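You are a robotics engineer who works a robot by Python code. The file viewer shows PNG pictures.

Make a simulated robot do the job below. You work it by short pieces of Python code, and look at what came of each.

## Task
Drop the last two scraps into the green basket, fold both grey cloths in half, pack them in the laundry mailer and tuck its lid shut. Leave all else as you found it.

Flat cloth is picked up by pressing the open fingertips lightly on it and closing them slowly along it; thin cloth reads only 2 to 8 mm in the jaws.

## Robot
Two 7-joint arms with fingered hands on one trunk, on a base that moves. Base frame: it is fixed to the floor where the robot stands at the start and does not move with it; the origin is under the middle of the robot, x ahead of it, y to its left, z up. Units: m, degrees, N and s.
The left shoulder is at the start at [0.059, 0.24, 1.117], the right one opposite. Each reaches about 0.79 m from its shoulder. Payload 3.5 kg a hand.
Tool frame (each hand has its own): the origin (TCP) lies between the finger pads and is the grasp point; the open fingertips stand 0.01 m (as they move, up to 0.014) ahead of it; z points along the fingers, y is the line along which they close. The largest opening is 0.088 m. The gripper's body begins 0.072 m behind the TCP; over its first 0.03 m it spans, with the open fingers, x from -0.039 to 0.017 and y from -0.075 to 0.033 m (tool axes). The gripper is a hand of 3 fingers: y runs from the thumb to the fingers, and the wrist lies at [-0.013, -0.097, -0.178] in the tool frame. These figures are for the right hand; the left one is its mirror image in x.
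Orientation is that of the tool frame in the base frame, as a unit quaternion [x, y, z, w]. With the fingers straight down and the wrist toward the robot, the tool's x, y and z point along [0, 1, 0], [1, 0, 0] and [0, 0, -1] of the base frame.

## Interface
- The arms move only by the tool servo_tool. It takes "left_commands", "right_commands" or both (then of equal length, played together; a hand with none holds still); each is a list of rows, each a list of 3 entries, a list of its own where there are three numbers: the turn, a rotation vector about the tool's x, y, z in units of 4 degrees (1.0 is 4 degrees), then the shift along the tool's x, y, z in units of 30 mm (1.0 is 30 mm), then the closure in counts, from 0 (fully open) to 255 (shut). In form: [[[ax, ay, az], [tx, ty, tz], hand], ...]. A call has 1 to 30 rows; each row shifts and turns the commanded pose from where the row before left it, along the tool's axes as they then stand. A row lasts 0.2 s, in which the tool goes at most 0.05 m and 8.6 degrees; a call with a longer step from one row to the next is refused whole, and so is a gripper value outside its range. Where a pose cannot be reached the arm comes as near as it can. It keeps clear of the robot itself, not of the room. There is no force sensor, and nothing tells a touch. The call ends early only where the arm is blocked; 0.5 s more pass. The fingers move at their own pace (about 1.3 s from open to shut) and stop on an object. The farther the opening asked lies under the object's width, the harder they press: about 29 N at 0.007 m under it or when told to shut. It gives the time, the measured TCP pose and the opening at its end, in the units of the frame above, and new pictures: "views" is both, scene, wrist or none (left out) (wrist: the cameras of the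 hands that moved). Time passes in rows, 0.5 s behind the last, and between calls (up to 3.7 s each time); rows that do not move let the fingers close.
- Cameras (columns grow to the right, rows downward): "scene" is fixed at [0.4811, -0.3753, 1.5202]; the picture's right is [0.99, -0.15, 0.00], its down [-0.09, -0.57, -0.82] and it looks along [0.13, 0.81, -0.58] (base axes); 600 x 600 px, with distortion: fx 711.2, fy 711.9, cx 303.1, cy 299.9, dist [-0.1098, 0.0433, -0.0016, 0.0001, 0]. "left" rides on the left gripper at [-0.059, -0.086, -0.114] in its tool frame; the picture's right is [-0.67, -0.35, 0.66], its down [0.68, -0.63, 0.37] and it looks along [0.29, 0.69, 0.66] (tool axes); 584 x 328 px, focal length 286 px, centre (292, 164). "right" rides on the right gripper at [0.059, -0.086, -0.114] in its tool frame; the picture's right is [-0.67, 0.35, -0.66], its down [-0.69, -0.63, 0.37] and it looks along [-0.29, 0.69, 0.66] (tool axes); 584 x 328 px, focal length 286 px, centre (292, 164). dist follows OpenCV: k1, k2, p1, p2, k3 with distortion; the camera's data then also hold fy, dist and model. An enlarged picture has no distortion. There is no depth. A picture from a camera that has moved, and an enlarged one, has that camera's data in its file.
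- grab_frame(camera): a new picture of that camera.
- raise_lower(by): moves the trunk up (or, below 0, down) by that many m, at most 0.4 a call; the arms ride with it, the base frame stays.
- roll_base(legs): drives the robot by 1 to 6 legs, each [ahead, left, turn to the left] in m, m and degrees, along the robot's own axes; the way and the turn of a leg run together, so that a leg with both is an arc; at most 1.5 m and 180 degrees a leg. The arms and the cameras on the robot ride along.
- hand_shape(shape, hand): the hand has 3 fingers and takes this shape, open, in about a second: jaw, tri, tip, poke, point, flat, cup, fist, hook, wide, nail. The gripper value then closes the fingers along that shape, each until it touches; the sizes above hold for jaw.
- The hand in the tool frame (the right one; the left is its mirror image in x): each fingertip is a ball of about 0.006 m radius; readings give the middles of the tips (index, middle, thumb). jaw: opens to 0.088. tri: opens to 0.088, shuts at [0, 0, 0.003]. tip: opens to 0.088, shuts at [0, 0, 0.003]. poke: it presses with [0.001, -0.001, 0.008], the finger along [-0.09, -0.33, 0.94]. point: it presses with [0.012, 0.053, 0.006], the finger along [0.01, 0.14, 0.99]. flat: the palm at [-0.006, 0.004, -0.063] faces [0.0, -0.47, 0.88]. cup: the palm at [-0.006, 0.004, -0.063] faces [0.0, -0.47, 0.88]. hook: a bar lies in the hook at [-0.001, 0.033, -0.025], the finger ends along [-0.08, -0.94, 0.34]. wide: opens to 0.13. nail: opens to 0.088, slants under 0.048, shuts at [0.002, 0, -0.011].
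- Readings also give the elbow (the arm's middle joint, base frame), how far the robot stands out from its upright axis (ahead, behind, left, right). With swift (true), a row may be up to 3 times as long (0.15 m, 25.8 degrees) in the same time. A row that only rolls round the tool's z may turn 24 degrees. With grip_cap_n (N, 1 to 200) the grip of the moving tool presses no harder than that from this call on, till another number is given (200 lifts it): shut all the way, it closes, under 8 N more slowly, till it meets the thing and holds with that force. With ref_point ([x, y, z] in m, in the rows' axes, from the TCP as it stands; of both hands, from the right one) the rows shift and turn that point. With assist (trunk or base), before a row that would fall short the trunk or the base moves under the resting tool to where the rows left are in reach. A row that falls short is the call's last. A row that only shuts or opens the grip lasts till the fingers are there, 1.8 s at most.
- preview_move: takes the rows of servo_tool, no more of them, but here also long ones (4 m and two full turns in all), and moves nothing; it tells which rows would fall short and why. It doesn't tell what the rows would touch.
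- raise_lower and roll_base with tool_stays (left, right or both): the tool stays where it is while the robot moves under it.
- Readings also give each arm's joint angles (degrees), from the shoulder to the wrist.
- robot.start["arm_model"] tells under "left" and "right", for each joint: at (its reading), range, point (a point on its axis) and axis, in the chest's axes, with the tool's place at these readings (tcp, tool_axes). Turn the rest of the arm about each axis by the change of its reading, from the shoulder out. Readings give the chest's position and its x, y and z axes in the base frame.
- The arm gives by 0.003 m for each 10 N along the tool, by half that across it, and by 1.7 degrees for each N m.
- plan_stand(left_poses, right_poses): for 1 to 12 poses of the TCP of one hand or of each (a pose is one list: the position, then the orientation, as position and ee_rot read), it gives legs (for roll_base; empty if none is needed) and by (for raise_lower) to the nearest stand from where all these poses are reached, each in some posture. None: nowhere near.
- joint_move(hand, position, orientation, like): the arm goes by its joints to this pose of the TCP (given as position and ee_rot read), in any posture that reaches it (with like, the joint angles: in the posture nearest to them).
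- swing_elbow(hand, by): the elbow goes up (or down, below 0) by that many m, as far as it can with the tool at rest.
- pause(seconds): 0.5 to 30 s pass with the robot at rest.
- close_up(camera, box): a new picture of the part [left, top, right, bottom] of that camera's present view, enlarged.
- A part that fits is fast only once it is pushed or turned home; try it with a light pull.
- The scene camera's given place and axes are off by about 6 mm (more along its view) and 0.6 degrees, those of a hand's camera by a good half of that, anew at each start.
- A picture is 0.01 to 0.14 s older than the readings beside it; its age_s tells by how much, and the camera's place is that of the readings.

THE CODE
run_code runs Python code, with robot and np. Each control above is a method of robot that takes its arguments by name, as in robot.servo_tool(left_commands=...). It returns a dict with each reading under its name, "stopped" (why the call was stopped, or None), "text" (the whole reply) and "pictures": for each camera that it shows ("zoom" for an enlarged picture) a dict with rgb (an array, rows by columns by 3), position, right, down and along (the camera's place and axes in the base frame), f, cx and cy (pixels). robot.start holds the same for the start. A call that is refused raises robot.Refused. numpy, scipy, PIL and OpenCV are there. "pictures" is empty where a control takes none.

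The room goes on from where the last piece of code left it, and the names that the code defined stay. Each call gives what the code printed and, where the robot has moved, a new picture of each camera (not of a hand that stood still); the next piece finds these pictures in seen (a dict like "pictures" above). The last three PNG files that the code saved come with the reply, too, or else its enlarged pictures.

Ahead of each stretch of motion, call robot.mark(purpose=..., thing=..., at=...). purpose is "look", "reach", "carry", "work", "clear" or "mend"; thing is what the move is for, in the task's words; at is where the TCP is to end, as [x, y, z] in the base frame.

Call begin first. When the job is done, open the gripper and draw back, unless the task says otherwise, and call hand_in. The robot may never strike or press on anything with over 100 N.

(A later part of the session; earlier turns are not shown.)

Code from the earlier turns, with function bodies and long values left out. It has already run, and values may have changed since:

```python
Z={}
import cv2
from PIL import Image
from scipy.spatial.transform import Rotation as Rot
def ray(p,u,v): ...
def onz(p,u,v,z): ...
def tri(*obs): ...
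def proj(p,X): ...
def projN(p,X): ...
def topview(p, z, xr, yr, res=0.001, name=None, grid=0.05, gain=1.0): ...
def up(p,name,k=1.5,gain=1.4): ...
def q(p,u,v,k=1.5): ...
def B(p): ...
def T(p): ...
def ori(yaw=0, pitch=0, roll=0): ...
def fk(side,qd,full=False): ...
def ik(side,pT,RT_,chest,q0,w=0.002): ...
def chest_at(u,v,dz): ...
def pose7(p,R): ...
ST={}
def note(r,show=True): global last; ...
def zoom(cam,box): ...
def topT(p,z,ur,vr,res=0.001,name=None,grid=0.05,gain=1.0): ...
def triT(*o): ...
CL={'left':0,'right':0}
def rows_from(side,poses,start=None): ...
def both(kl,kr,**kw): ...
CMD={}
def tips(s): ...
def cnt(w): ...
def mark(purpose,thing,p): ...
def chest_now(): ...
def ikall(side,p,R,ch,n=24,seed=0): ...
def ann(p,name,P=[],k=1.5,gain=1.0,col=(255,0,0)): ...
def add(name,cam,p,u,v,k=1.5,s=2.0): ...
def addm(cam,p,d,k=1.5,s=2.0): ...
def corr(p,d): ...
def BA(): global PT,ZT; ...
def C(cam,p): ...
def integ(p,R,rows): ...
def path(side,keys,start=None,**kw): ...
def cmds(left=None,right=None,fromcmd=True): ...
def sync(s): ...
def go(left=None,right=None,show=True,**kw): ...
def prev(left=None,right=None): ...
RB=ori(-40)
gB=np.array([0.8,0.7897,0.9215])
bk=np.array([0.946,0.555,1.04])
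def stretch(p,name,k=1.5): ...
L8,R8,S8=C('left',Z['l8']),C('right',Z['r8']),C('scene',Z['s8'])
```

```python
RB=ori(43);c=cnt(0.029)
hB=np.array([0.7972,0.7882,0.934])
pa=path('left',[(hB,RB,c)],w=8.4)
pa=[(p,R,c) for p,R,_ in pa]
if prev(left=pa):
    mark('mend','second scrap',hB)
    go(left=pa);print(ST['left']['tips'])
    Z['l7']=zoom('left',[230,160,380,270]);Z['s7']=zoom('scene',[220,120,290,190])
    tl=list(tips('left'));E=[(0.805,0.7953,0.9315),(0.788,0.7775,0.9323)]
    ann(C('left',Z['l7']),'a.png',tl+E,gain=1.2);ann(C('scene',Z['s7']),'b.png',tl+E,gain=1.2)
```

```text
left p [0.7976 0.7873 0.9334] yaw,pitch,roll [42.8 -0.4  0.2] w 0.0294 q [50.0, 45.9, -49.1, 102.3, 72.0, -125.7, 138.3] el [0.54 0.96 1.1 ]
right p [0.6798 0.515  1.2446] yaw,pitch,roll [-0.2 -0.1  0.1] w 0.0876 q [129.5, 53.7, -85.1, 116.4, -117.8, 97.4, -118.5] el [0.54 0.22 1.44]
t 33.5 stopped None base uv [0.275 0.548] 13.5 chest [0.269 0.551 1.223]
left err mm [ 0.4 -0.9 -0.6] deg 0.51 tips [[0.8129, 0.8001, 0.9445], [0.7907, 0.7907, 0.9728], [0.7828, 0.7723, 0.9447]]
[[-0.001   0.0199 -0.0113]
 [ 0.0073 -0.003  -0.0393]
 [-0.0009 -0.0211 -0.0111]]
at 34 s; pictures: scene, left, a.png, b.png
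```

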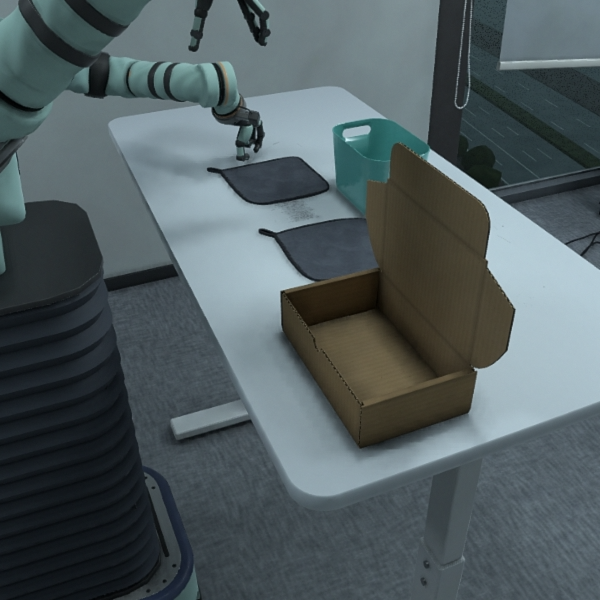

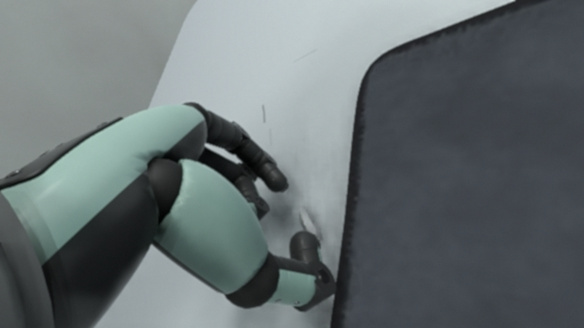

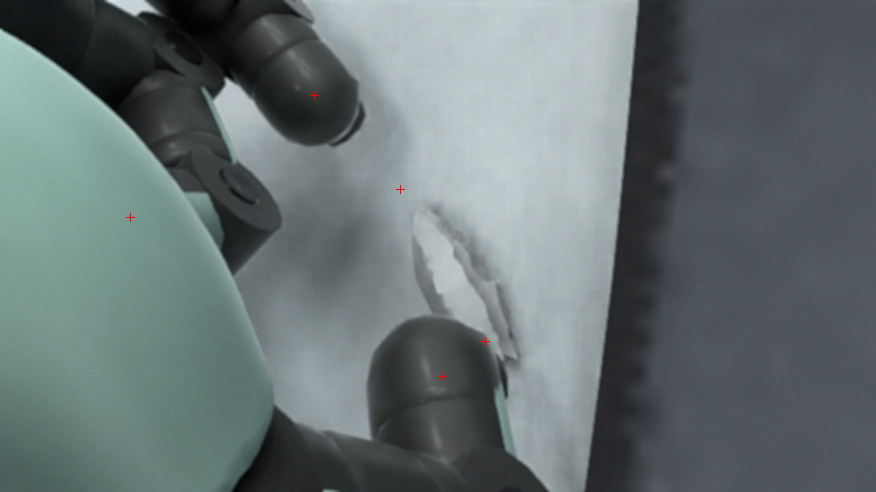

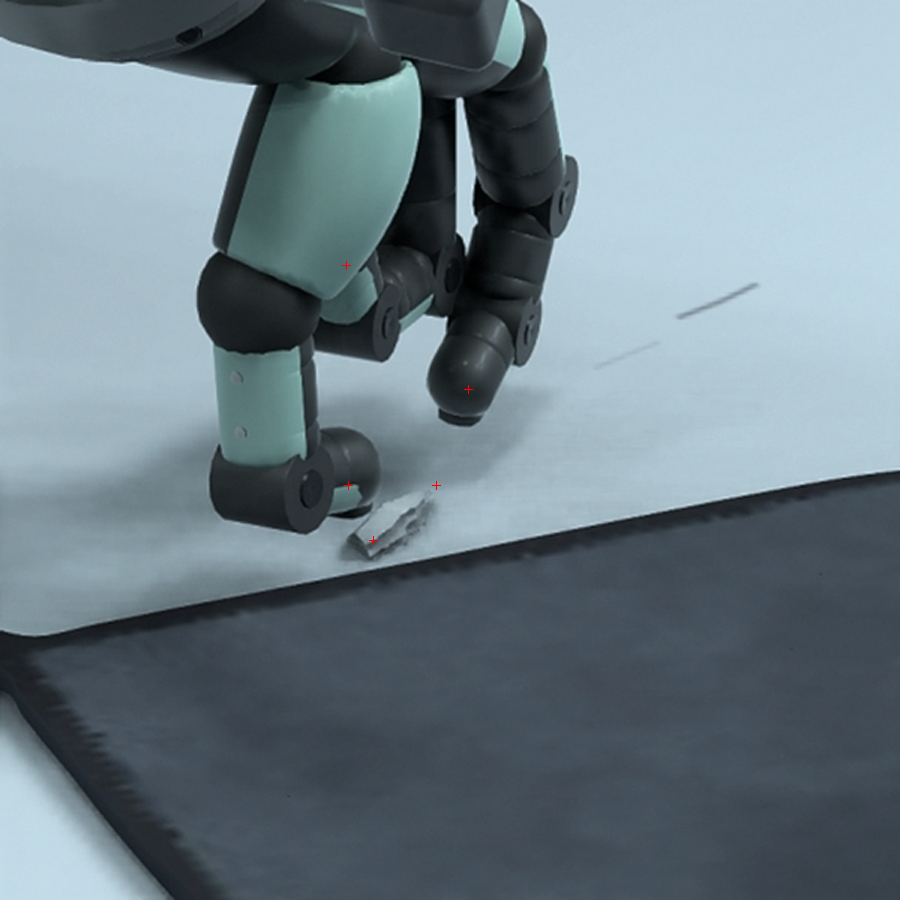

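```python
L8,S8=C('left',Z['l7']),C('scene',Z['s7'])
print('Ltip',triT(q(L8,418,206),q(S8,430,490)),[T(onz(*q(L8,418,206),z)).round(4) for z in (0.931,0.932)])
print('Rtip',triT(q(L8,503,356),q(S8,364,545)),[T(onz(*q(L8,503,356),z)).round(4) for z in (0.931,0.932)])
print('Rbase',triT(q(L8,517,359),q(S8,369,558)),[T(onz(*q(L8,517,359),z)).round(4) for z in (0.929,0.930)])
print('index',triT(q(L8,306,92),q(S8,467,379)),'thumb',triT(q(L8,435,382),q(S8,343,468)),tl)
```

```text
Ltip (array([0.8025, 0.7906, 0.9329]), [0.0001, 0.0001]) [array([0.8031, 0.7923, 0.931 ]), array([0.8028, 0.7914, 0.932 ])]
Rtip (array([0.7862, 0.7746, 0.9329]), [0.0006, 0.0006]) [array([0.7869, 0.7758, 0.931 ]), array([0.7868, 0.775 , 0.932 ])]
Rbase (array([0.7865, 0.7741, 0.9309]), [0.0003, 0.0003]) [array([0.7869, 0.7753, 0.929 ]), array([0.7868, 0.7746, 0.93  ])]
index (array([0.8126, 0.7996, 0.9464]), [0.0, 0.0]) thumb (array([0.7816, 0.7698, 0.9486]), [0.0002, 0.0002]) [array([0.8129, 0.8001, 0.9445]), array([0.7907, 0.7907, 0.9728]), array([0.7828, 0.7723, 0.9447])]
at 34 s; pictures: none, as the robot has not moved
```

```python
RB=ori(46);gB=np.array([0.7945,0.7862,0.9217]);c=CL['left']
go(left=[(gB+[0.0005,0.0005,0.008],ori(45),c),(gB+[0,0,0.003],RB,c),(gB,RB,c),(gB,RB,c),(gB,RB,255),(gB,RB,255)],grip_cap_n=5);print(ST['left']['tips'])
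Z['l7']=zoom('left',[230,160,380,270]);Z['s7']=zoom('scene',[220,120,290,190])
ann(Z['l7'],'a.png',gain=1.4);ann(Z['s7'],'b.png',gain=1.4);
```

```text
left p [0.7962 0.7848 0.9233] yaw,pitch,roll [45.7  0.1  0.3] w 0.0193 q [49.7, 44.1, -50.0, 100.8, 71.5, -127.5, 142.0] el [0.54 0.95 1.09]
right p [0.6795 0.5148 1.2447] yaw,pitch,roll [-0.2 -0.   0. ] w 0.0876 q [129.4, 53.7, -85.2, 116.4, -117.8, 97.4, -118.6] el [0.54 0.22 1.44]
t 35.7 stopped None base uv [0.275 0.548] 13.5 chest [0.269 0.551 1.224]
left err mm [ 1.7 -1.4  1.6] deg 0.39 tips [[0.8086, 0.7934, 0.9334], [0.7887, 0.7874, 0.9694], [0.7852, 0.7712, 0.9343]]
[[-0.0028  0.0149 -0.0101]
 [ 0.0074 -0.0033 -0.0461]
 [-0.0015 -0.0174 -0.011 ]]
at 36 s; pictures: scene, left, a.png, b.png
```

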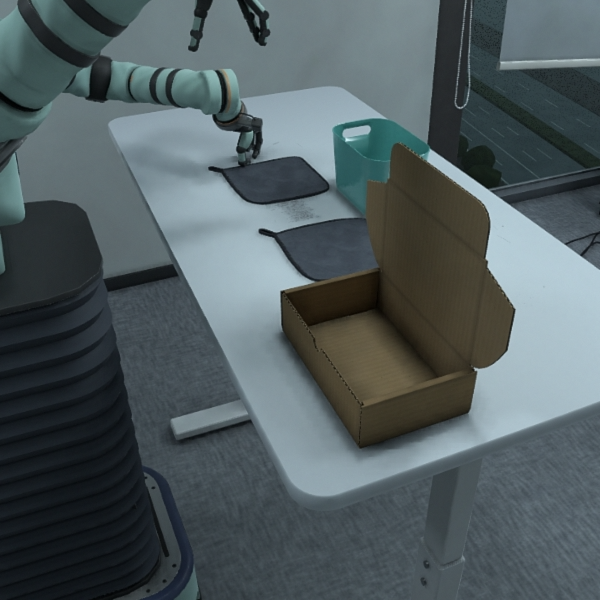

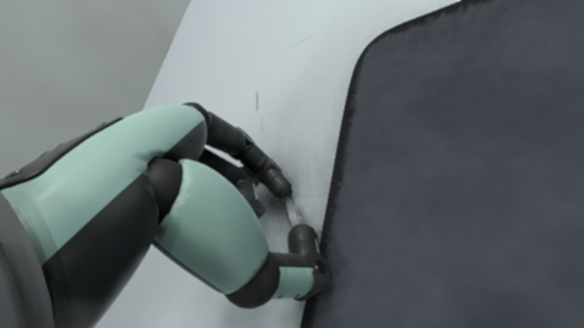

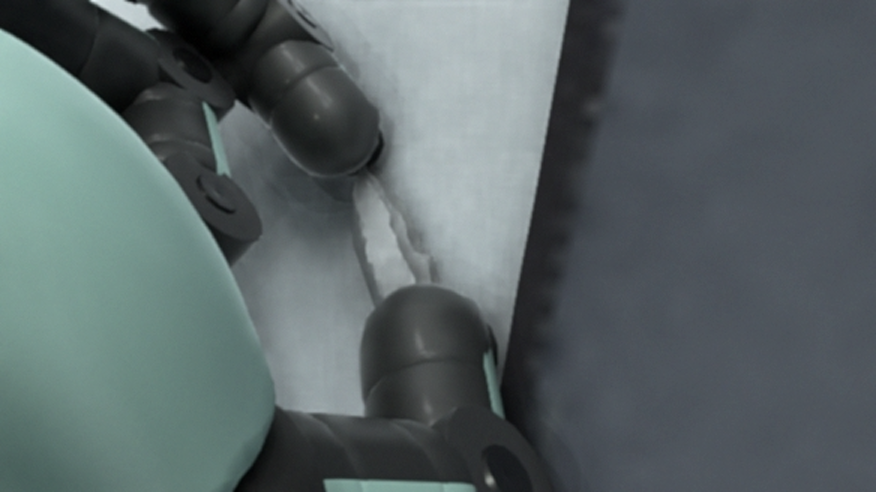

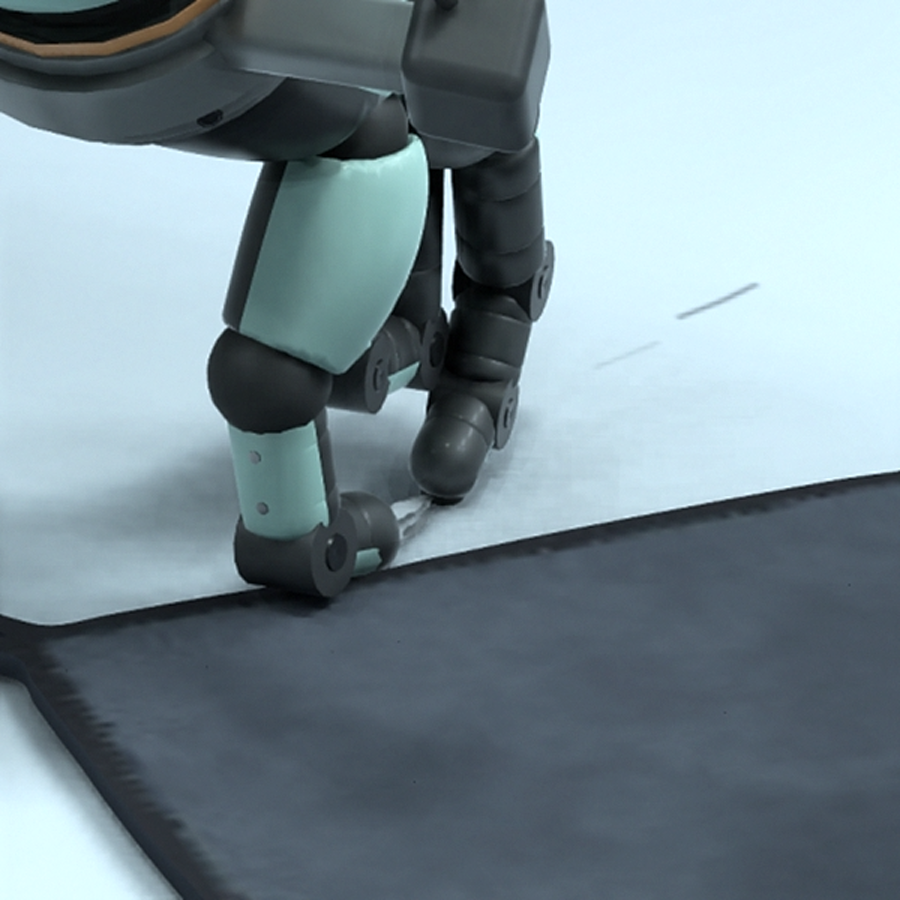

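```python
bk=np.array([0.946,0.555,1.04])
mark('carry','second scrap to the green basket',bk)
go(left=[(gB+[0.0007,-0.0006,dz],RB,255) for dz in (0.005,0.012,0.02,0.028)])
Z['l7']=zoom('left',[230,160,380,270]);ann(Z['l7'],'a.png',gain=1.4)
if ST['left']['w']>0.003:
    pa=path('left',[((0.812,0.76,1.02),ori(28),255),((0.875,0.665,1.082),ori(0),255),((0.935,0.57,1.075),ori(-25),255),(bk,ori(-30),255)],v=0.032,w=7)
    if prev(left=pa):
        go(left=pa)
        Z['l5']=zoom('left',[150,100,480,328]);ann(Z['l5'],'b.png',gain=1.3)
        if ST['left']['w']>0.003:
            mark('clear','second scrap',bk)
            go(left=[(bk,CMD['left'][1],cnt(0.036))])
            Z['l6']=zoom('left',[150,100,480,328]);ann(Z['l6'],'c.png',gain=1.3)
```

```text
left p [0.7962 0.7847 0.9489] yaw,pitch,roll [45.7  0.1  0.3] w 0.0088 q [51.5, 45.2, -48.3, 102.8, 77.0, -132.5, 144.4] el [0.54 0.95 1.1 ]
right p [0.6798 0.5152 1.2447] yaw,pitch,roll [-0.2 -0.1  0.1] w 0.0876 q [129.5, 53.7, -85.1, 116.4, -117.8, 97.4, -118.5] el [0.54 0.22 1.44]
t 37.0 stopped None base uv [0.275 0.548] 13.5 chest [0.269 0.55  1.225]
left err mm [ 1.  -0.9 -0.8] deg 0.39 tips [[0.8049, 0.7888, 0.9576], [0.7886, 0.7862, 0.9902], [0.7881, 0.774, 0.9604]]
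left p [0.9466 0.5561 1.0375] yaw,pitch,roll [-29.8   0.    0.3] w 0.0002 q [79.6, 15.0, -40.2, 45.1, 72.9, -75.9, 28.6] el [0.62 0.77 1.18]
right p [0.6793 0.5129 1.2447] yaw,pitch,roll [-0.2 -0.1  0.1] w 0.0876 q [129.5, 53.8, -85.1, 116.6, -117.8, 97.5, -118.5] el [0.53 0.22 1.44]
t 40.9 stopped None base uv [0.275 0.548] 13.5 chest [0.27  0.55  1.224]
left err mm [ 0.6  1.1 -2.5] deg 0.33 tips [[0.9461, 0.5514, 1.048], [0.9478, 0.5627, 1.0862], [0.9411, 0.558, 1.0497]]
at 41 s; pictures: scene, left, a.png, b.png
```

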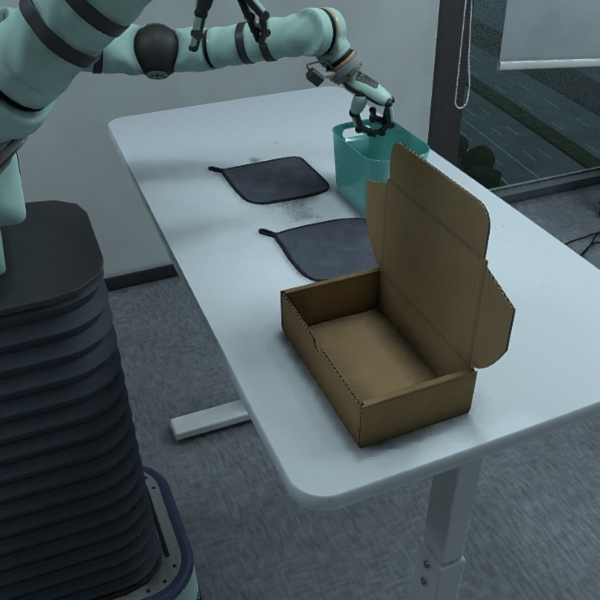

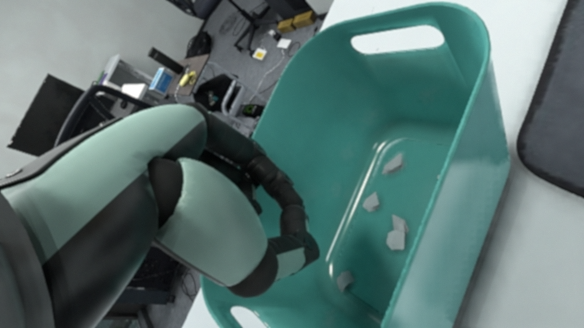

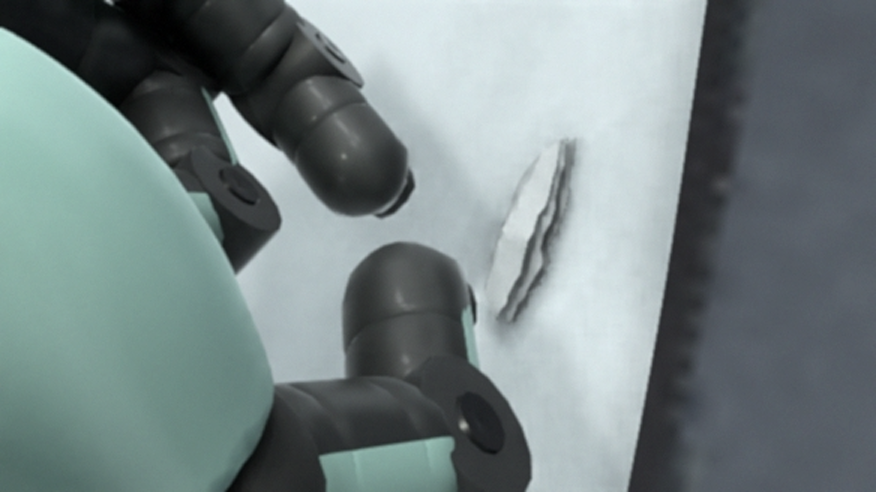

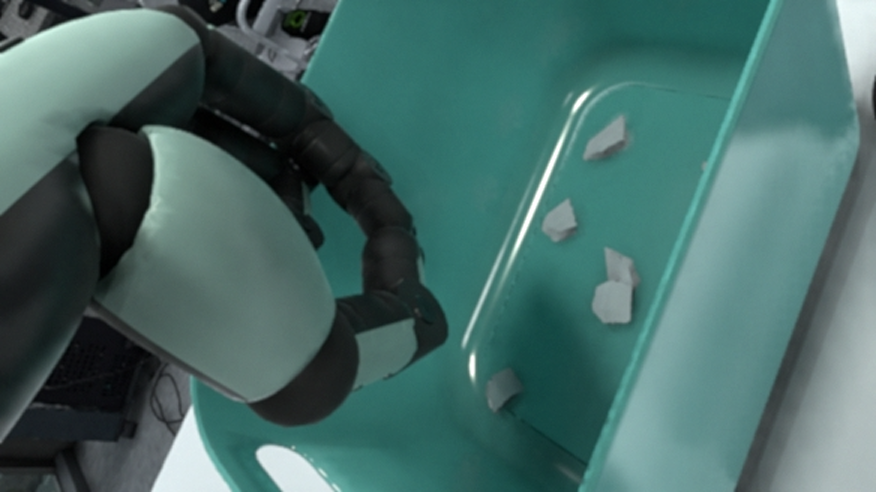

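```python
Z['s9']=zoom('scene',[220,120,290,190]);Z['r9']=zoom('right',[0,45,130,118])
L8,S8,R8=C('left',Z['l7']),C('scene',Z['s9']),C('right',Z['r9'])
ims=[topT(p,0.932,(0.775,0.825),(0.75,0.81),0.00015,grid=0.005) for p in (L8,S8,R8)]
Image.fromarray(np.hstack(ims)).save('a.png');ann(S8,'b.png',gain=1.2);ann(R8,'c.png');
```

```text
at 41 s; pictures: a.png, b.png, c.png
```

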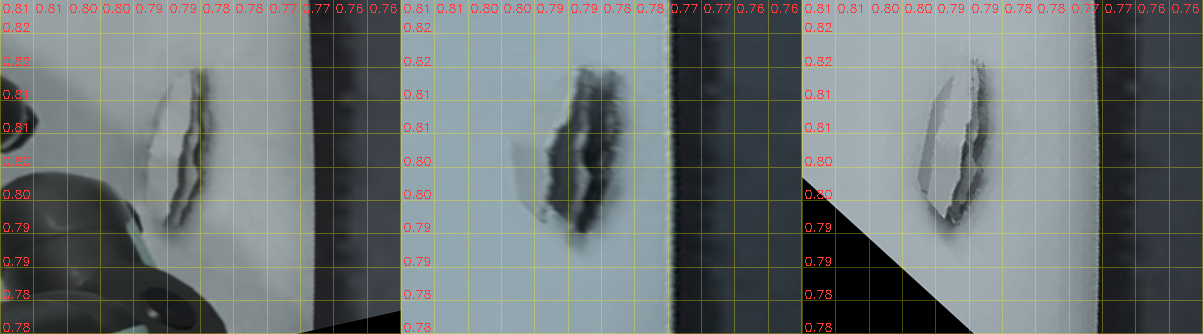

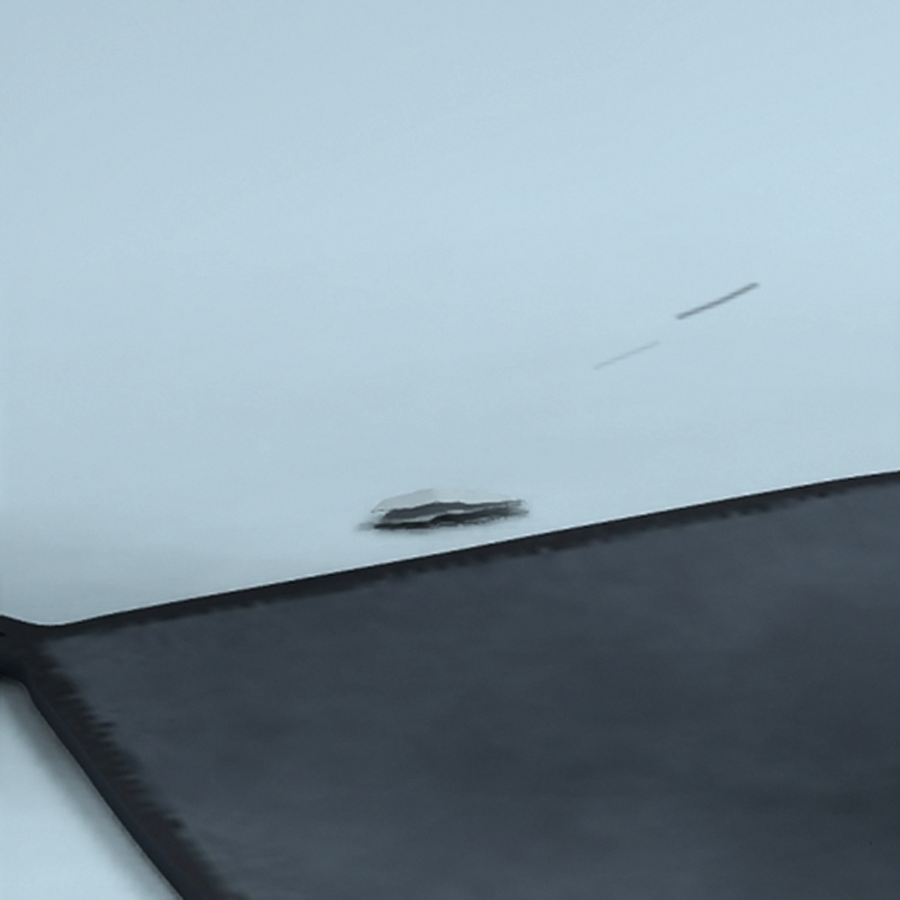

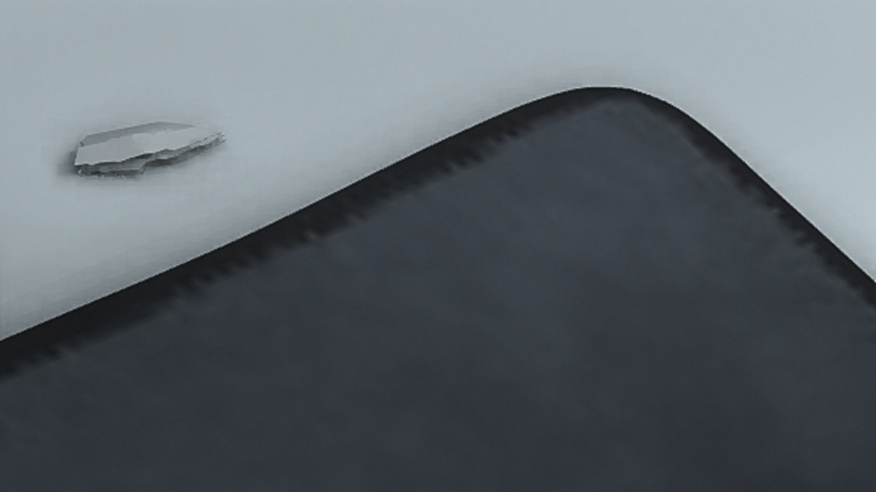

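```python
RB=ori(-9);hB=np.array([0.803,0.783,0.975])
pa=path('left',[((0.935,0.57,1.078),None,None),((0.87,0.67,1.075),ori(-20),None),((0.812,0.772,1.01),ori(-10),None),(hB,RB,None)],v=0.045)
if prev(left=pa):
    mark('mend','second scrap',(0.803,0.783,0.94))
    go(left=pa,show=False)
    note(robot.hand_shape(shape='jaw',hand='left'),False);CL['left']=0
    c=cnt(0.032)
    go(left=[(hB+[0,0,-dz],RB,c) for dz in (0.004,0.010,0.016,0.021)],grip_cap_n=200);print(ST['left']['tips'])
    Z['l7']=zoom('left',[230,160,380,270]);Z['s7']=zoom('scene',[220,120,290,190])
    tl=list(tips('left'));E=[(0.7915,0.7852,0.932),(0.8147,0.781,0.932)]
    ann(C('left',Z['l7']),'a.png',tl+E,gain=1.2);ann(C('scene',Z['s7']),'b.png',tl+E,gain=1.2)
```

```text
left p [0.8038 0.7837 0.9531] yaw,pitch,roll [-9.1 -0.  -0.3] w 0.034 q [39.1, 51.8, -33.3, 106.0, 66.4, -85.7, 62.7] el [0.49 0.99 1.09]
right p [0.6793 0.5157 1.2447] yaw,pitch,roll [-0.2 -0.1  0.1] w 0.0876 q [129.4, 53.7, -85.2, 116.4, -117.8, 97.4, -118.5] el [0.53 0.22 1.45]
t 46.0 stopped None base uv [0.275 0.548] 13.5 chest [0.27  0.553 1.223]
left err mm [ 0.8  0.7 -0.9] deg 0.33 tips [[0.8248, 0.7746, 0.9487], [0.83, 0.7891, 0.9503], [0.7813, 0.7869, 0.9496]]
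[[-0.0057  0.0222  0.0044]
 [ 0.0094  0.025   0.0027]
 [-0.0004 -0.0227  0.0035]]
at 46 s; pictures: scene, left, a.png, b.png
```

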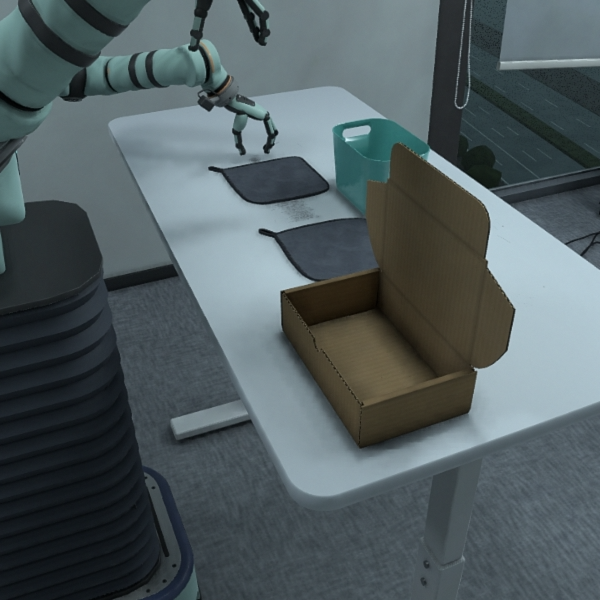

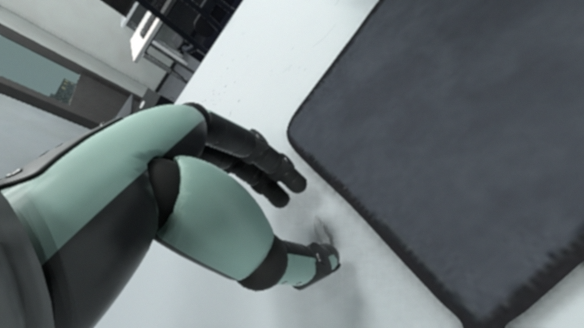

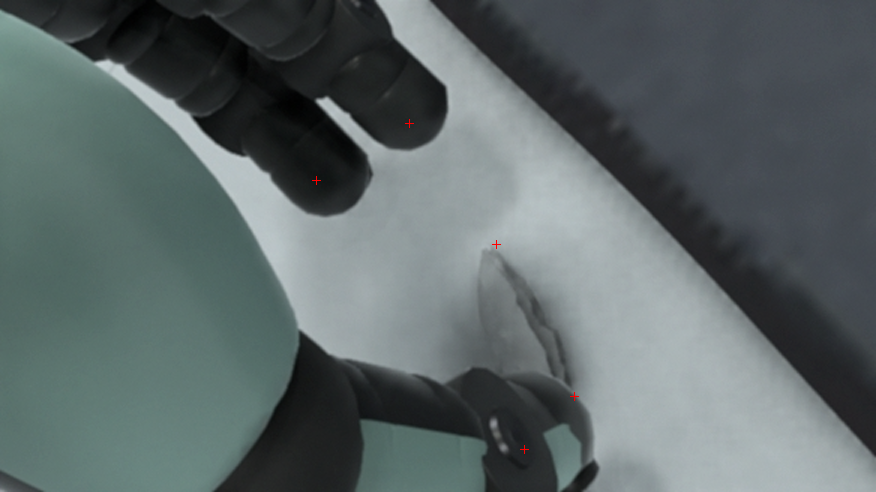

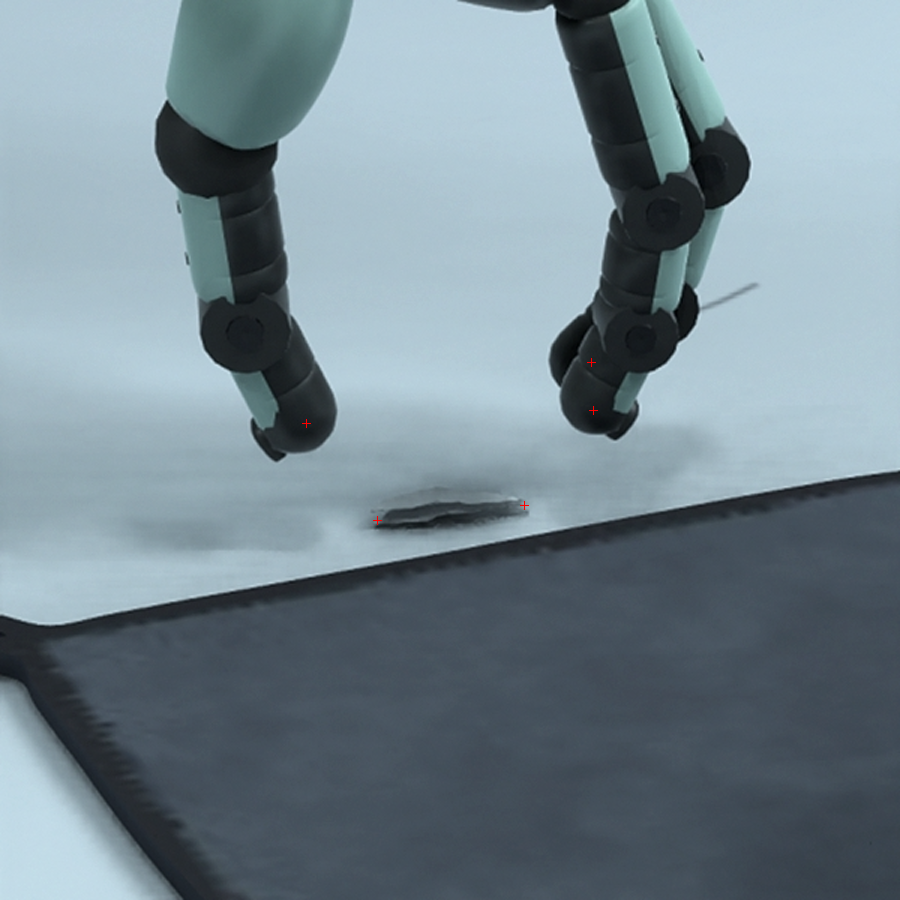

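```python
RB=ori(-11);gB=np.array([0.7991,0.7839,0.9366]);c=CL['left']
go(left=[(gB+[0.001,0,0.009],ori(-10),c),(gB+[0,0,0.003],RB,c),(gB,RB,c),(gB,RB,c),(gB,RB,255),(gB,RB,255)],grip_cap_n=3);print(ST['left']['tips'])
Z['l7']=zoom('left',[230,160,380,270]);Z['s7']=zoom('scene',[220,120,290,190])
ann(Z['l7'],'a.png',gain=1.4);ann(Z['s7'],'b.png',gain=1.4);
```

```text
left p [0.7983 0.7828 0.9378] yaw,pitch,roll [-10.9   0.1  -0.2] w 0.0068 q [37.1, 51.7, -33.5, 105.6, 64.9, -82.3, 59.4] el [0.48 1.   1.08]
right p [0.6792 0.5154 1.2447] yaw,pitch,roll [-0.2 -0.   0. ] w 0.0876 q [129.4, 53.7, -85.2, 116.4, -117.8, 97.4, -118.5] el [0.53 0.22 1.45]
t 48.1 stopped None base uv [0.275 0.548] 13.5 chest [0.269 0.552 1.223]
left err mm [-0.8 -1.1  1.2] deg 0.29 tips [[0.8068, 0.7769, 0.9333], [0.8075, 0.7901, 0.9338], [0.7866, 0.7853, 0.9361]]
[[-0.0042  0.0094  0.0045]
 [ 0.0089  0.0076  0.004 ]
 [ 0.0003 -0.012   0.0017]]
at 48 s; pictures: scene, left, a.png, b.png
```

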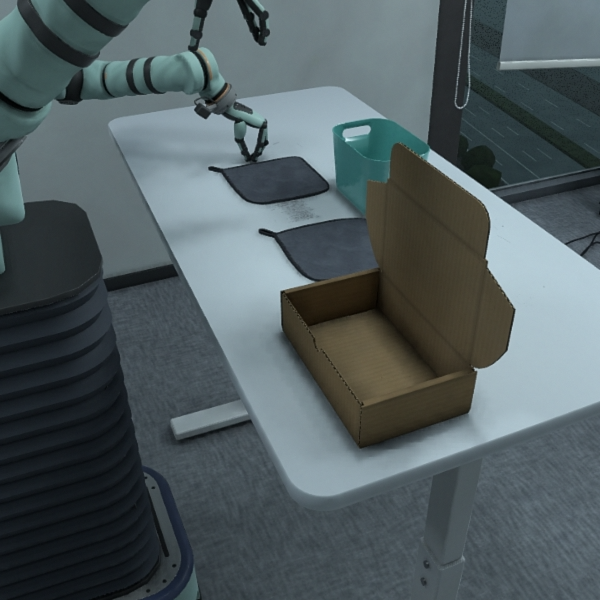

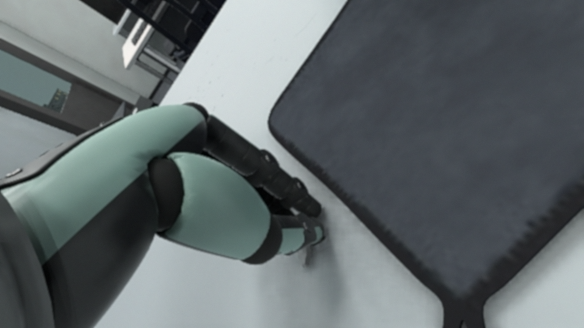

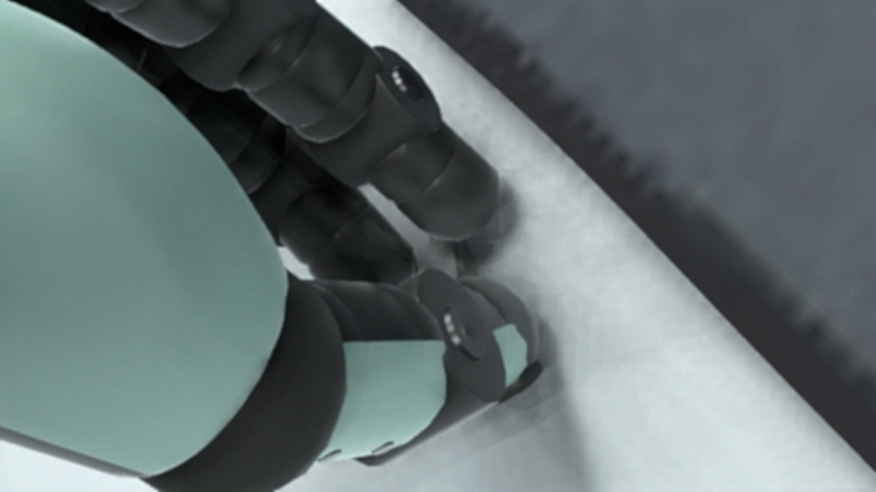

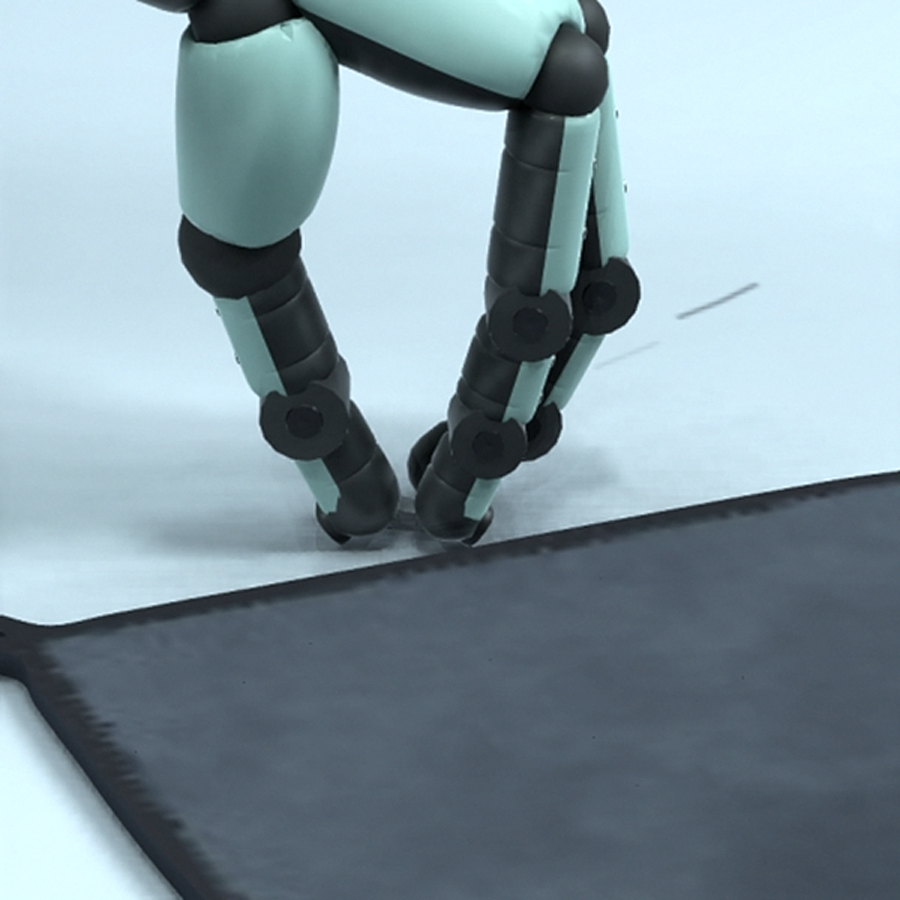

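```python
Z['s8']=zoom('scene',[238,146,268,172]);Z['r8']=zoom('right',[0,45,70,90]);Z['l8']=zoom('left',[280,195,350,250])
def bright(p,name,k=1.5,g=0.6):
    im=(p['rgb'].astype(float)/255)**g*255
    im=cv2.resize(im.astype(np.uint8),None,fx=k,fy=k,interpolation=cv2.INTER_CUBIC);Image.fromarray(im).save(name)
bright(Z['s8'],'a.png');bright(Z['r8'],'b.png');bright(Z['l8'],'c.png')
```

```text
at 49 s; pictures: a.png, b.png, c.png
```

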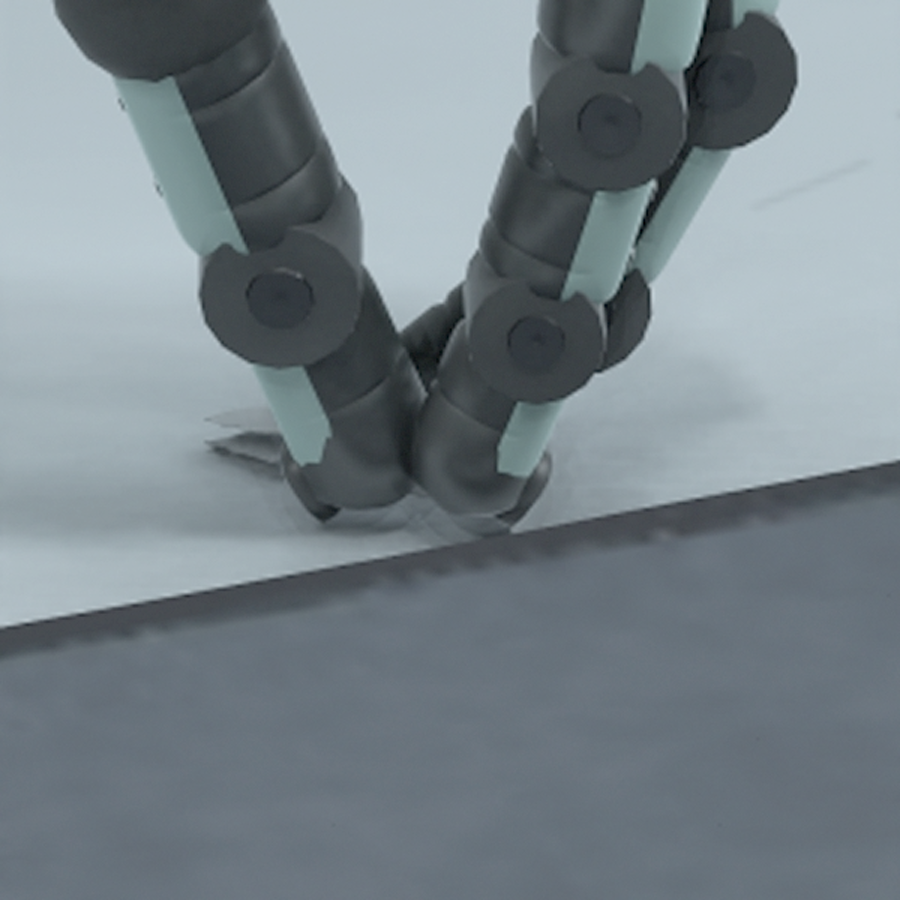

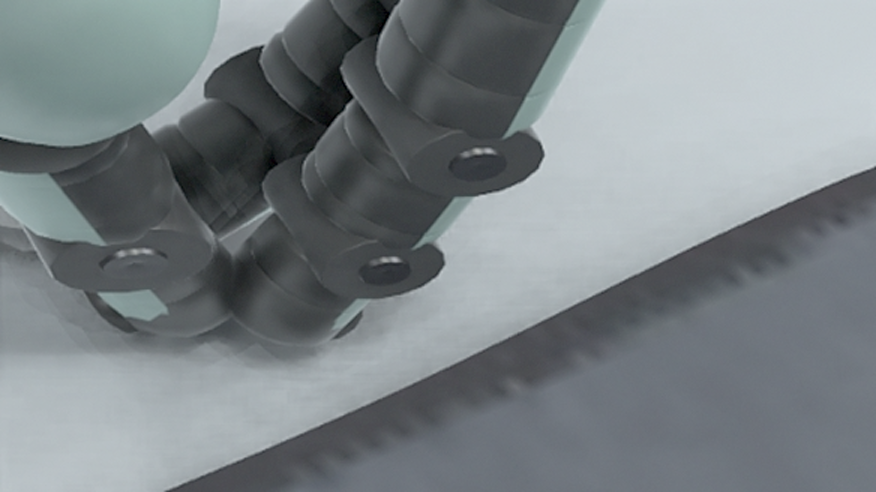

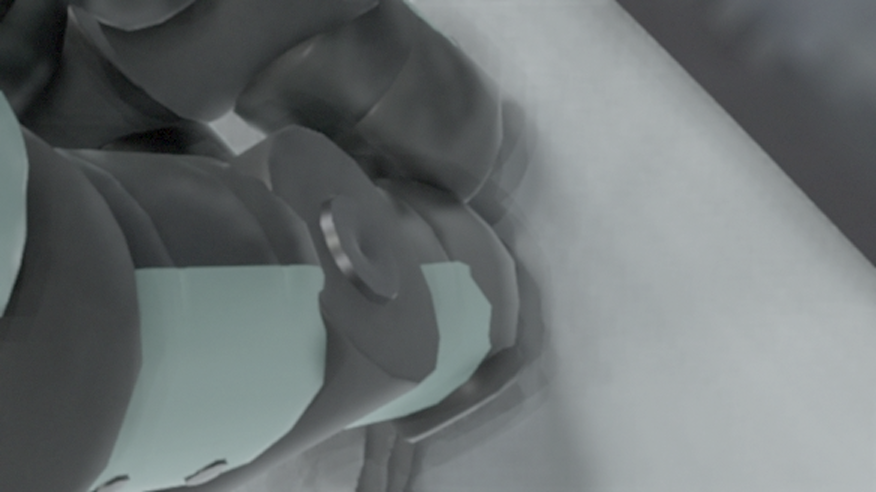

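```python
go(left=[(gB+[0,0,dz],RB,255) for dz in (0.005,0.012,0.02)]);print(ST['left']['tips'])
Z['l7']=zoom('left',[250,190,400,300]);Z['s7']=zoom('scene',[220,120,290,190])
ann(Z['l7'],'a.png',gain=1.2);ann(Z['s7'],'b.png',gain=1.2);
```

```text
left p [0.7979 0.7833 0.9569] yaw,pitch,roll [-10.9  -0.   -0.2] w 0.0 q [38.7, 52.8, -33.0, 107.0, 67.7, -85.0, 60.9] el [0.49 1.   1.09]
right p [0.6792 0.5156 1.2448] yaw,pitch,roll [-0.2 -0.   0. ] w 0.0876 q [129.4, 53.7, -85.2, 116.4, -117.8, 97.4, -118.5] el [0.53 0.22 1.45]
t 49.8 stopped None base uv [0.275 0.548] 13.5 chest [0.269 0.553 1.223]
left err mm [-1.2 -0.6  0.3] deg 0.21 tips [[0.7981, 0.7783, 0.9544], [0.8008, 0.7925, 0.9543], [0.7923, 0.7858, 0.9551]]
[[-0.0049  0.0011  0.0025]
 [ 0.0096  0.0011  0.0026]
 [ 0.0014 -0.006   0.0018]]
at 50 s; pictures: scene, left, a.png, b.png
```

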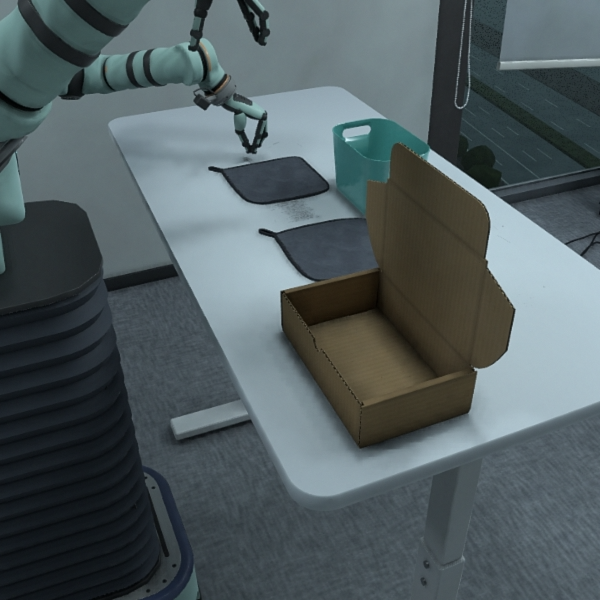

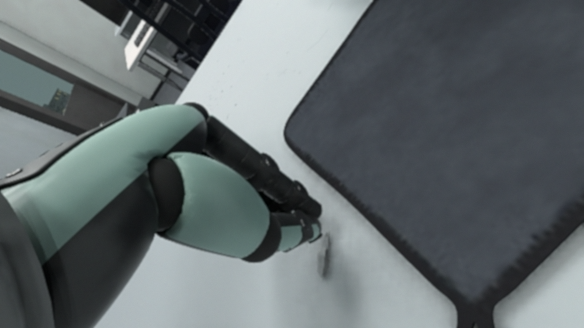

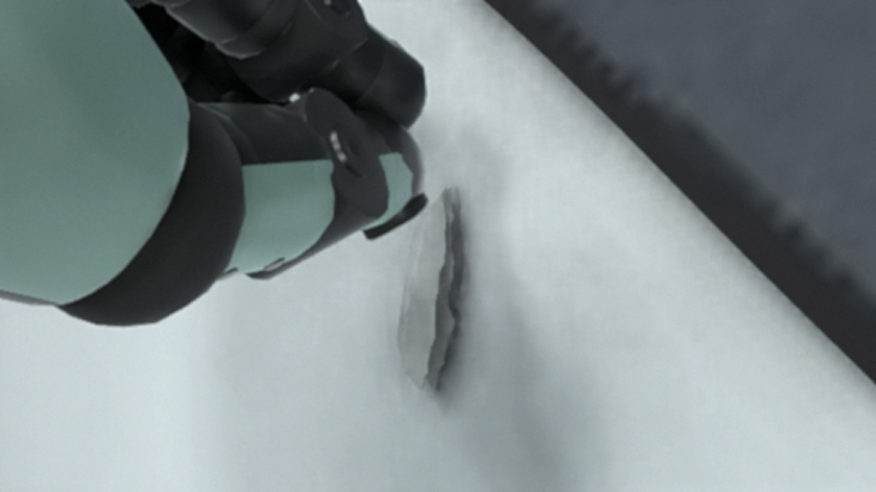

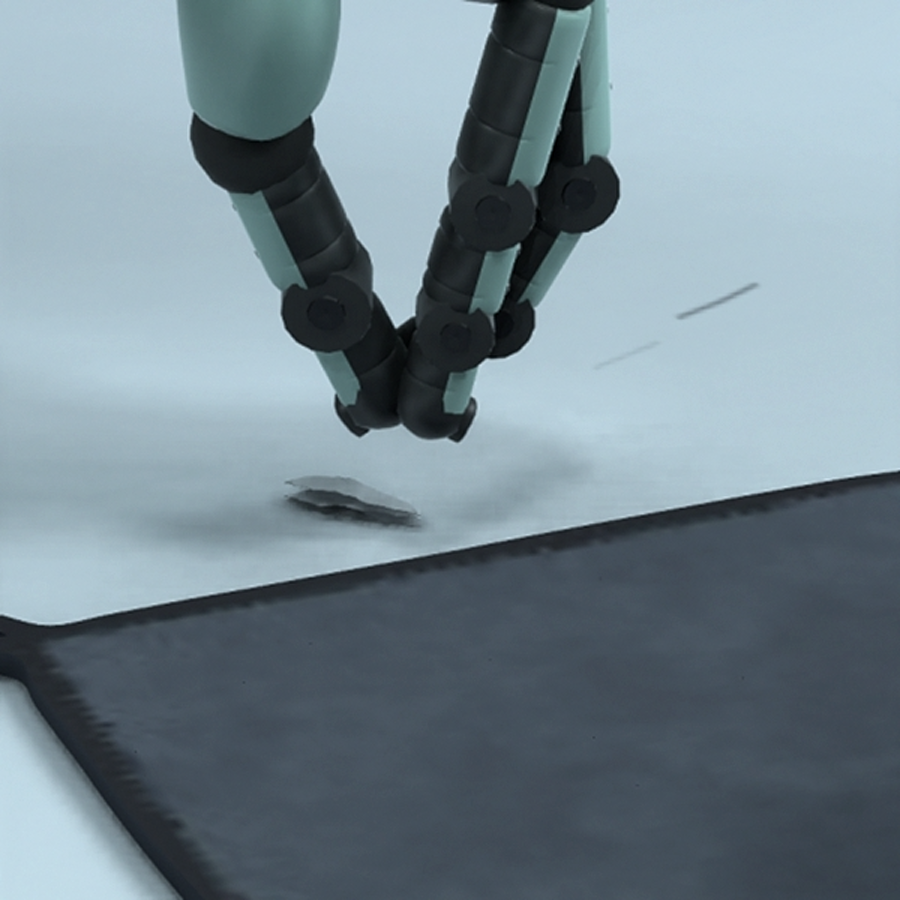

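```python
from scipy.spatial import ConvexHull
from scipy.optimize import minimize
Hp=np.array([(0.7878,0.7863,0.0005),(0.7974,0.7943,0),(0.805,0.7953,0.0025),(0.8047,0.794,0.0006),(0.788,0.7775,0.0033),(0.7884,0.7773,0.0012),(0.7877,0.7813,0.0038),(0.7944,0.7866,0.0055),(0.8012,0.7946,0.003),(0.7971,0.784,0.0046),(0.795,0.7796,0.001),(0.8003,0.786,0.0002),(0.795,0.785,0)])
mid=(Hp[2]+Hp[4])/2;mid[2]=0
Rz=lambda a:Rot.from_euler('z',a,degrees=True).as_matrix()
H=(Hp-mid)@Rz(46.3)*1000   # x along Rtip->Ltip, y toward the sloped side, mm
print(H.round(1))
hull=ConvexHull(H);Sp=[]
for t in hull.simplices:
    a,b,c_=H[t];n=40
    for i in range(n+1):
        for j in range(n+1-i): Sp.append(a+(b-a)*i/n+(c_-a)*j/n)
Sp=np.array(Sp)
def touch(o,d,r):
    w=Sp-o;al=w@d;pe=(w*w).sum(1)-al**2;ok=pe<r*r
    if not ok.any(): return None
    t=np.where(ok,al-np.sqrt(np.maximum(r*r-pe,0)),1e9);i=t.argmin();c=o+d*t[i]
    return Sp[i],(Sp[i]-c)/r,c
def need(cs):
    P=[c[0] for c in cs];N=[c[1] for c in cs]
    ang=lambda f,n:np.degrees(np.arccos(np.clip(f@n/np.linalg.norm(f),-1,1)))
    U=lambda i,j:(P[j]-P[i])/np.linalg.norm(P[j]-P[i])
    if len(cs)==2: return max(ang(U(0,1),N[0]),ang(U(1,0),N[1]))
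    best=180
    for a in np.linspace(0.3,0.7,5):
        for g in np.linspace(-0.9,0.3,25):
            f=[a*U(0,1)+(1-a)*U(0,2),a*U(1,0)+g*U(1,2),(1-a)*U(2,0)+g*U(2,1)]
            best=min(best,max(ang(x,n) for x,n in zip(f,N)))
    return best
d=np.array([0,-1,0.])
for x0 in (-4,-2,0,2):
    row=[]
    for zt in (5.3,6,6.5,7,7.5,8,8.5,9):
        cs=[touch(np.array([x0,30,zt]),d,5.3),touch(np.array([x0-6.7,-30,4.7]),-d,4.8),touch(np.array([x0+6.7,-30,4.7]),-d,4.8)]
        row.append(round(need(cs)))
    print('jaw x0',x0,row,'gap',round(cs[0][2][1]-(cs[1][2][1]+cs[2][2][1])/2,1),[c[2].round(1) for c in cs])
for x0 in (-4,-2,0,2):
    print('two x0',x0,[round(need([touch(np.array([x0,30,zt]),d,5.3),touch(np.array([x0,-30,4.7]),-d,4.8)])) for zt in (5.3,6,6.5,7,7.5,8,8.5,9)])
res=[]
for a in range(0,180,10):
    dd=Rz(a)@[1,0,0];nn=Rz(a)@[0,1,0];row=[]
    for off in np.arange(-6,6.1,1):
        cs=[touch(-30*dd+off*nn+[0,0,5],dd,5),touch(30*dd+off*nn+[0,0,5],-dd,5)]
        row.append(99 if any(c is None for c in cs) else round(need(cs)))
    print(a,row)
Z['r9']=zoom('right',[0,45,130,118])
ims=[topT(C(c,Z[n]),0.931,(0.765,0.815),(0.755,0.815),0.00015,grid=0.005) for c,n in (('left','l7'),('scene','s7'),('right','r9'))]
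Image.fromarray(np.hstack(ims)).save('a.png')
```

```text
[[ -6.1   6.2   0.5]
 [  6.3   4.8   0. ]
 [ 12.3   0.    2.5]
 [ 11.2  -0.7   0.6]
 [-12.3  -0.    3.3]
 [-12.2  -0.4   1.2]
 [ -9.8   2.8   3.8]
 [ -1.3   1.7   5.5]
 [  9.2   2.3   3. ]
 [ -1.3  -2.1   4.6]
 [ -6.   -3.6   1. ]
 [  2.3  -3.    0.2]
 [ -2.    0.1   0. ]]
jaw x0 -4 [40, 42, 41, 38, 44, 51, 58, 62] gap 11.5 [array([-4. ,  5.5,  9. ]), array([-10.7,  -5.6,   4.7]), array([ 2.7, -6.4,  4.7])]
jaw x0 -2 [38, 41, 45, 52, 57, 60, 65, 70] gap 11.7 [array([-2. ,  5.6,  9. ]), array([-8.7, -6.2,  4.7]), array([ 4.7, -6. ,  4.7])]
jaw x0 0 [41, 42, 47, 53, 59, 64, 70, 70] gap 11.6 [array([0. , 5.5, 9. ]), array([-6.7, -6.7,  4.7]), array([ 6.7, -5.6,  4.7])]
jaw x0 2 [43, 38, 37, 42, 49, 56, 59, 59] gap 11.2 [array([2. , 5.1, 9. ]), array([-4.7, -7.2,  4.7]), array([ 8.7, -5.2,  4.7])]
two x0 -4 [42, 42, 41, 39, 37, 42, 49, 52]
two x0 -2 [48, 45, 41, 34, 30, 29, 35, 41]
two x0 0 [51, 45, 41, 33, 28, 34, 43, 44]
two x0 2 [47, 43, 35, 32, 37, 44, 46, 46]
0 [79, 79, 72, 53, 41, 34, 32, 34, 41, 53, 57, 57, 61]
10 [70, 73, 73, 71, 67, 54, 49, 56, 54, 52, 55, 71, 78]
20 [84, 73, 71, 73, 73, 70, 65, 59, 59, 71, 77, 77, 77]
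30 [85, 82, 74, 68, 67, 68, 69, 66, 74, 76, 75, 76, 75]
40 [87, 78, 74, 68, 64, 61, 66, 67, 65, 67, 71, 74, 72]
50 [76, 75, 71, 71, 65, 60, 59, 58, 60, 62, 61, 62, 65]
60 [71, 69, 66, 63, 63, 57, 54, 51, 50, 52, 53, 51, 53]
70 [60, 58, 58, 56, 58, 58, 56, 52, 48, 45, 41, 41, 42]
80 [50, 50, 49, 49, 48, 56, 54, 50, 47, 42, 39, 39, 42]
90 [47, 48, 48, 48, 49, 48, 52, 53, 51, 49, 44, 48, 46]
100 [56, 58, 58, 53, 54, 55, 52, 57, 58, 58, 58, 54, 50]
110 [66, 65, 67, 64, 63, 62, 62, 62, 62, 63, 63, 51, 40]
120 [75, 75, 74, 71, 71, 70, 67, 65, 67, 56, 48, 41, 46]
130 [79, 79, 80, 80, 74, 73, 73, 62, 52, 48, 50, 56, 52]
140 [83, 85, 83, 77, 78, 66, 58, 60, 60, 60, 57, 59, 64]
150 [83, 78, 79, 69, 68, 70, 67, 68, 67, 67, 68, 68, 72]
160 [79, 69, 60, 54, 53, 67, 75, 76, 75, 75, 74, 72, 70]
170 [65, 52, 40, 35, 38, 40, 49, 63, 80, 80, 77, 74, 71]
at 50 s; pictures: a.png
```

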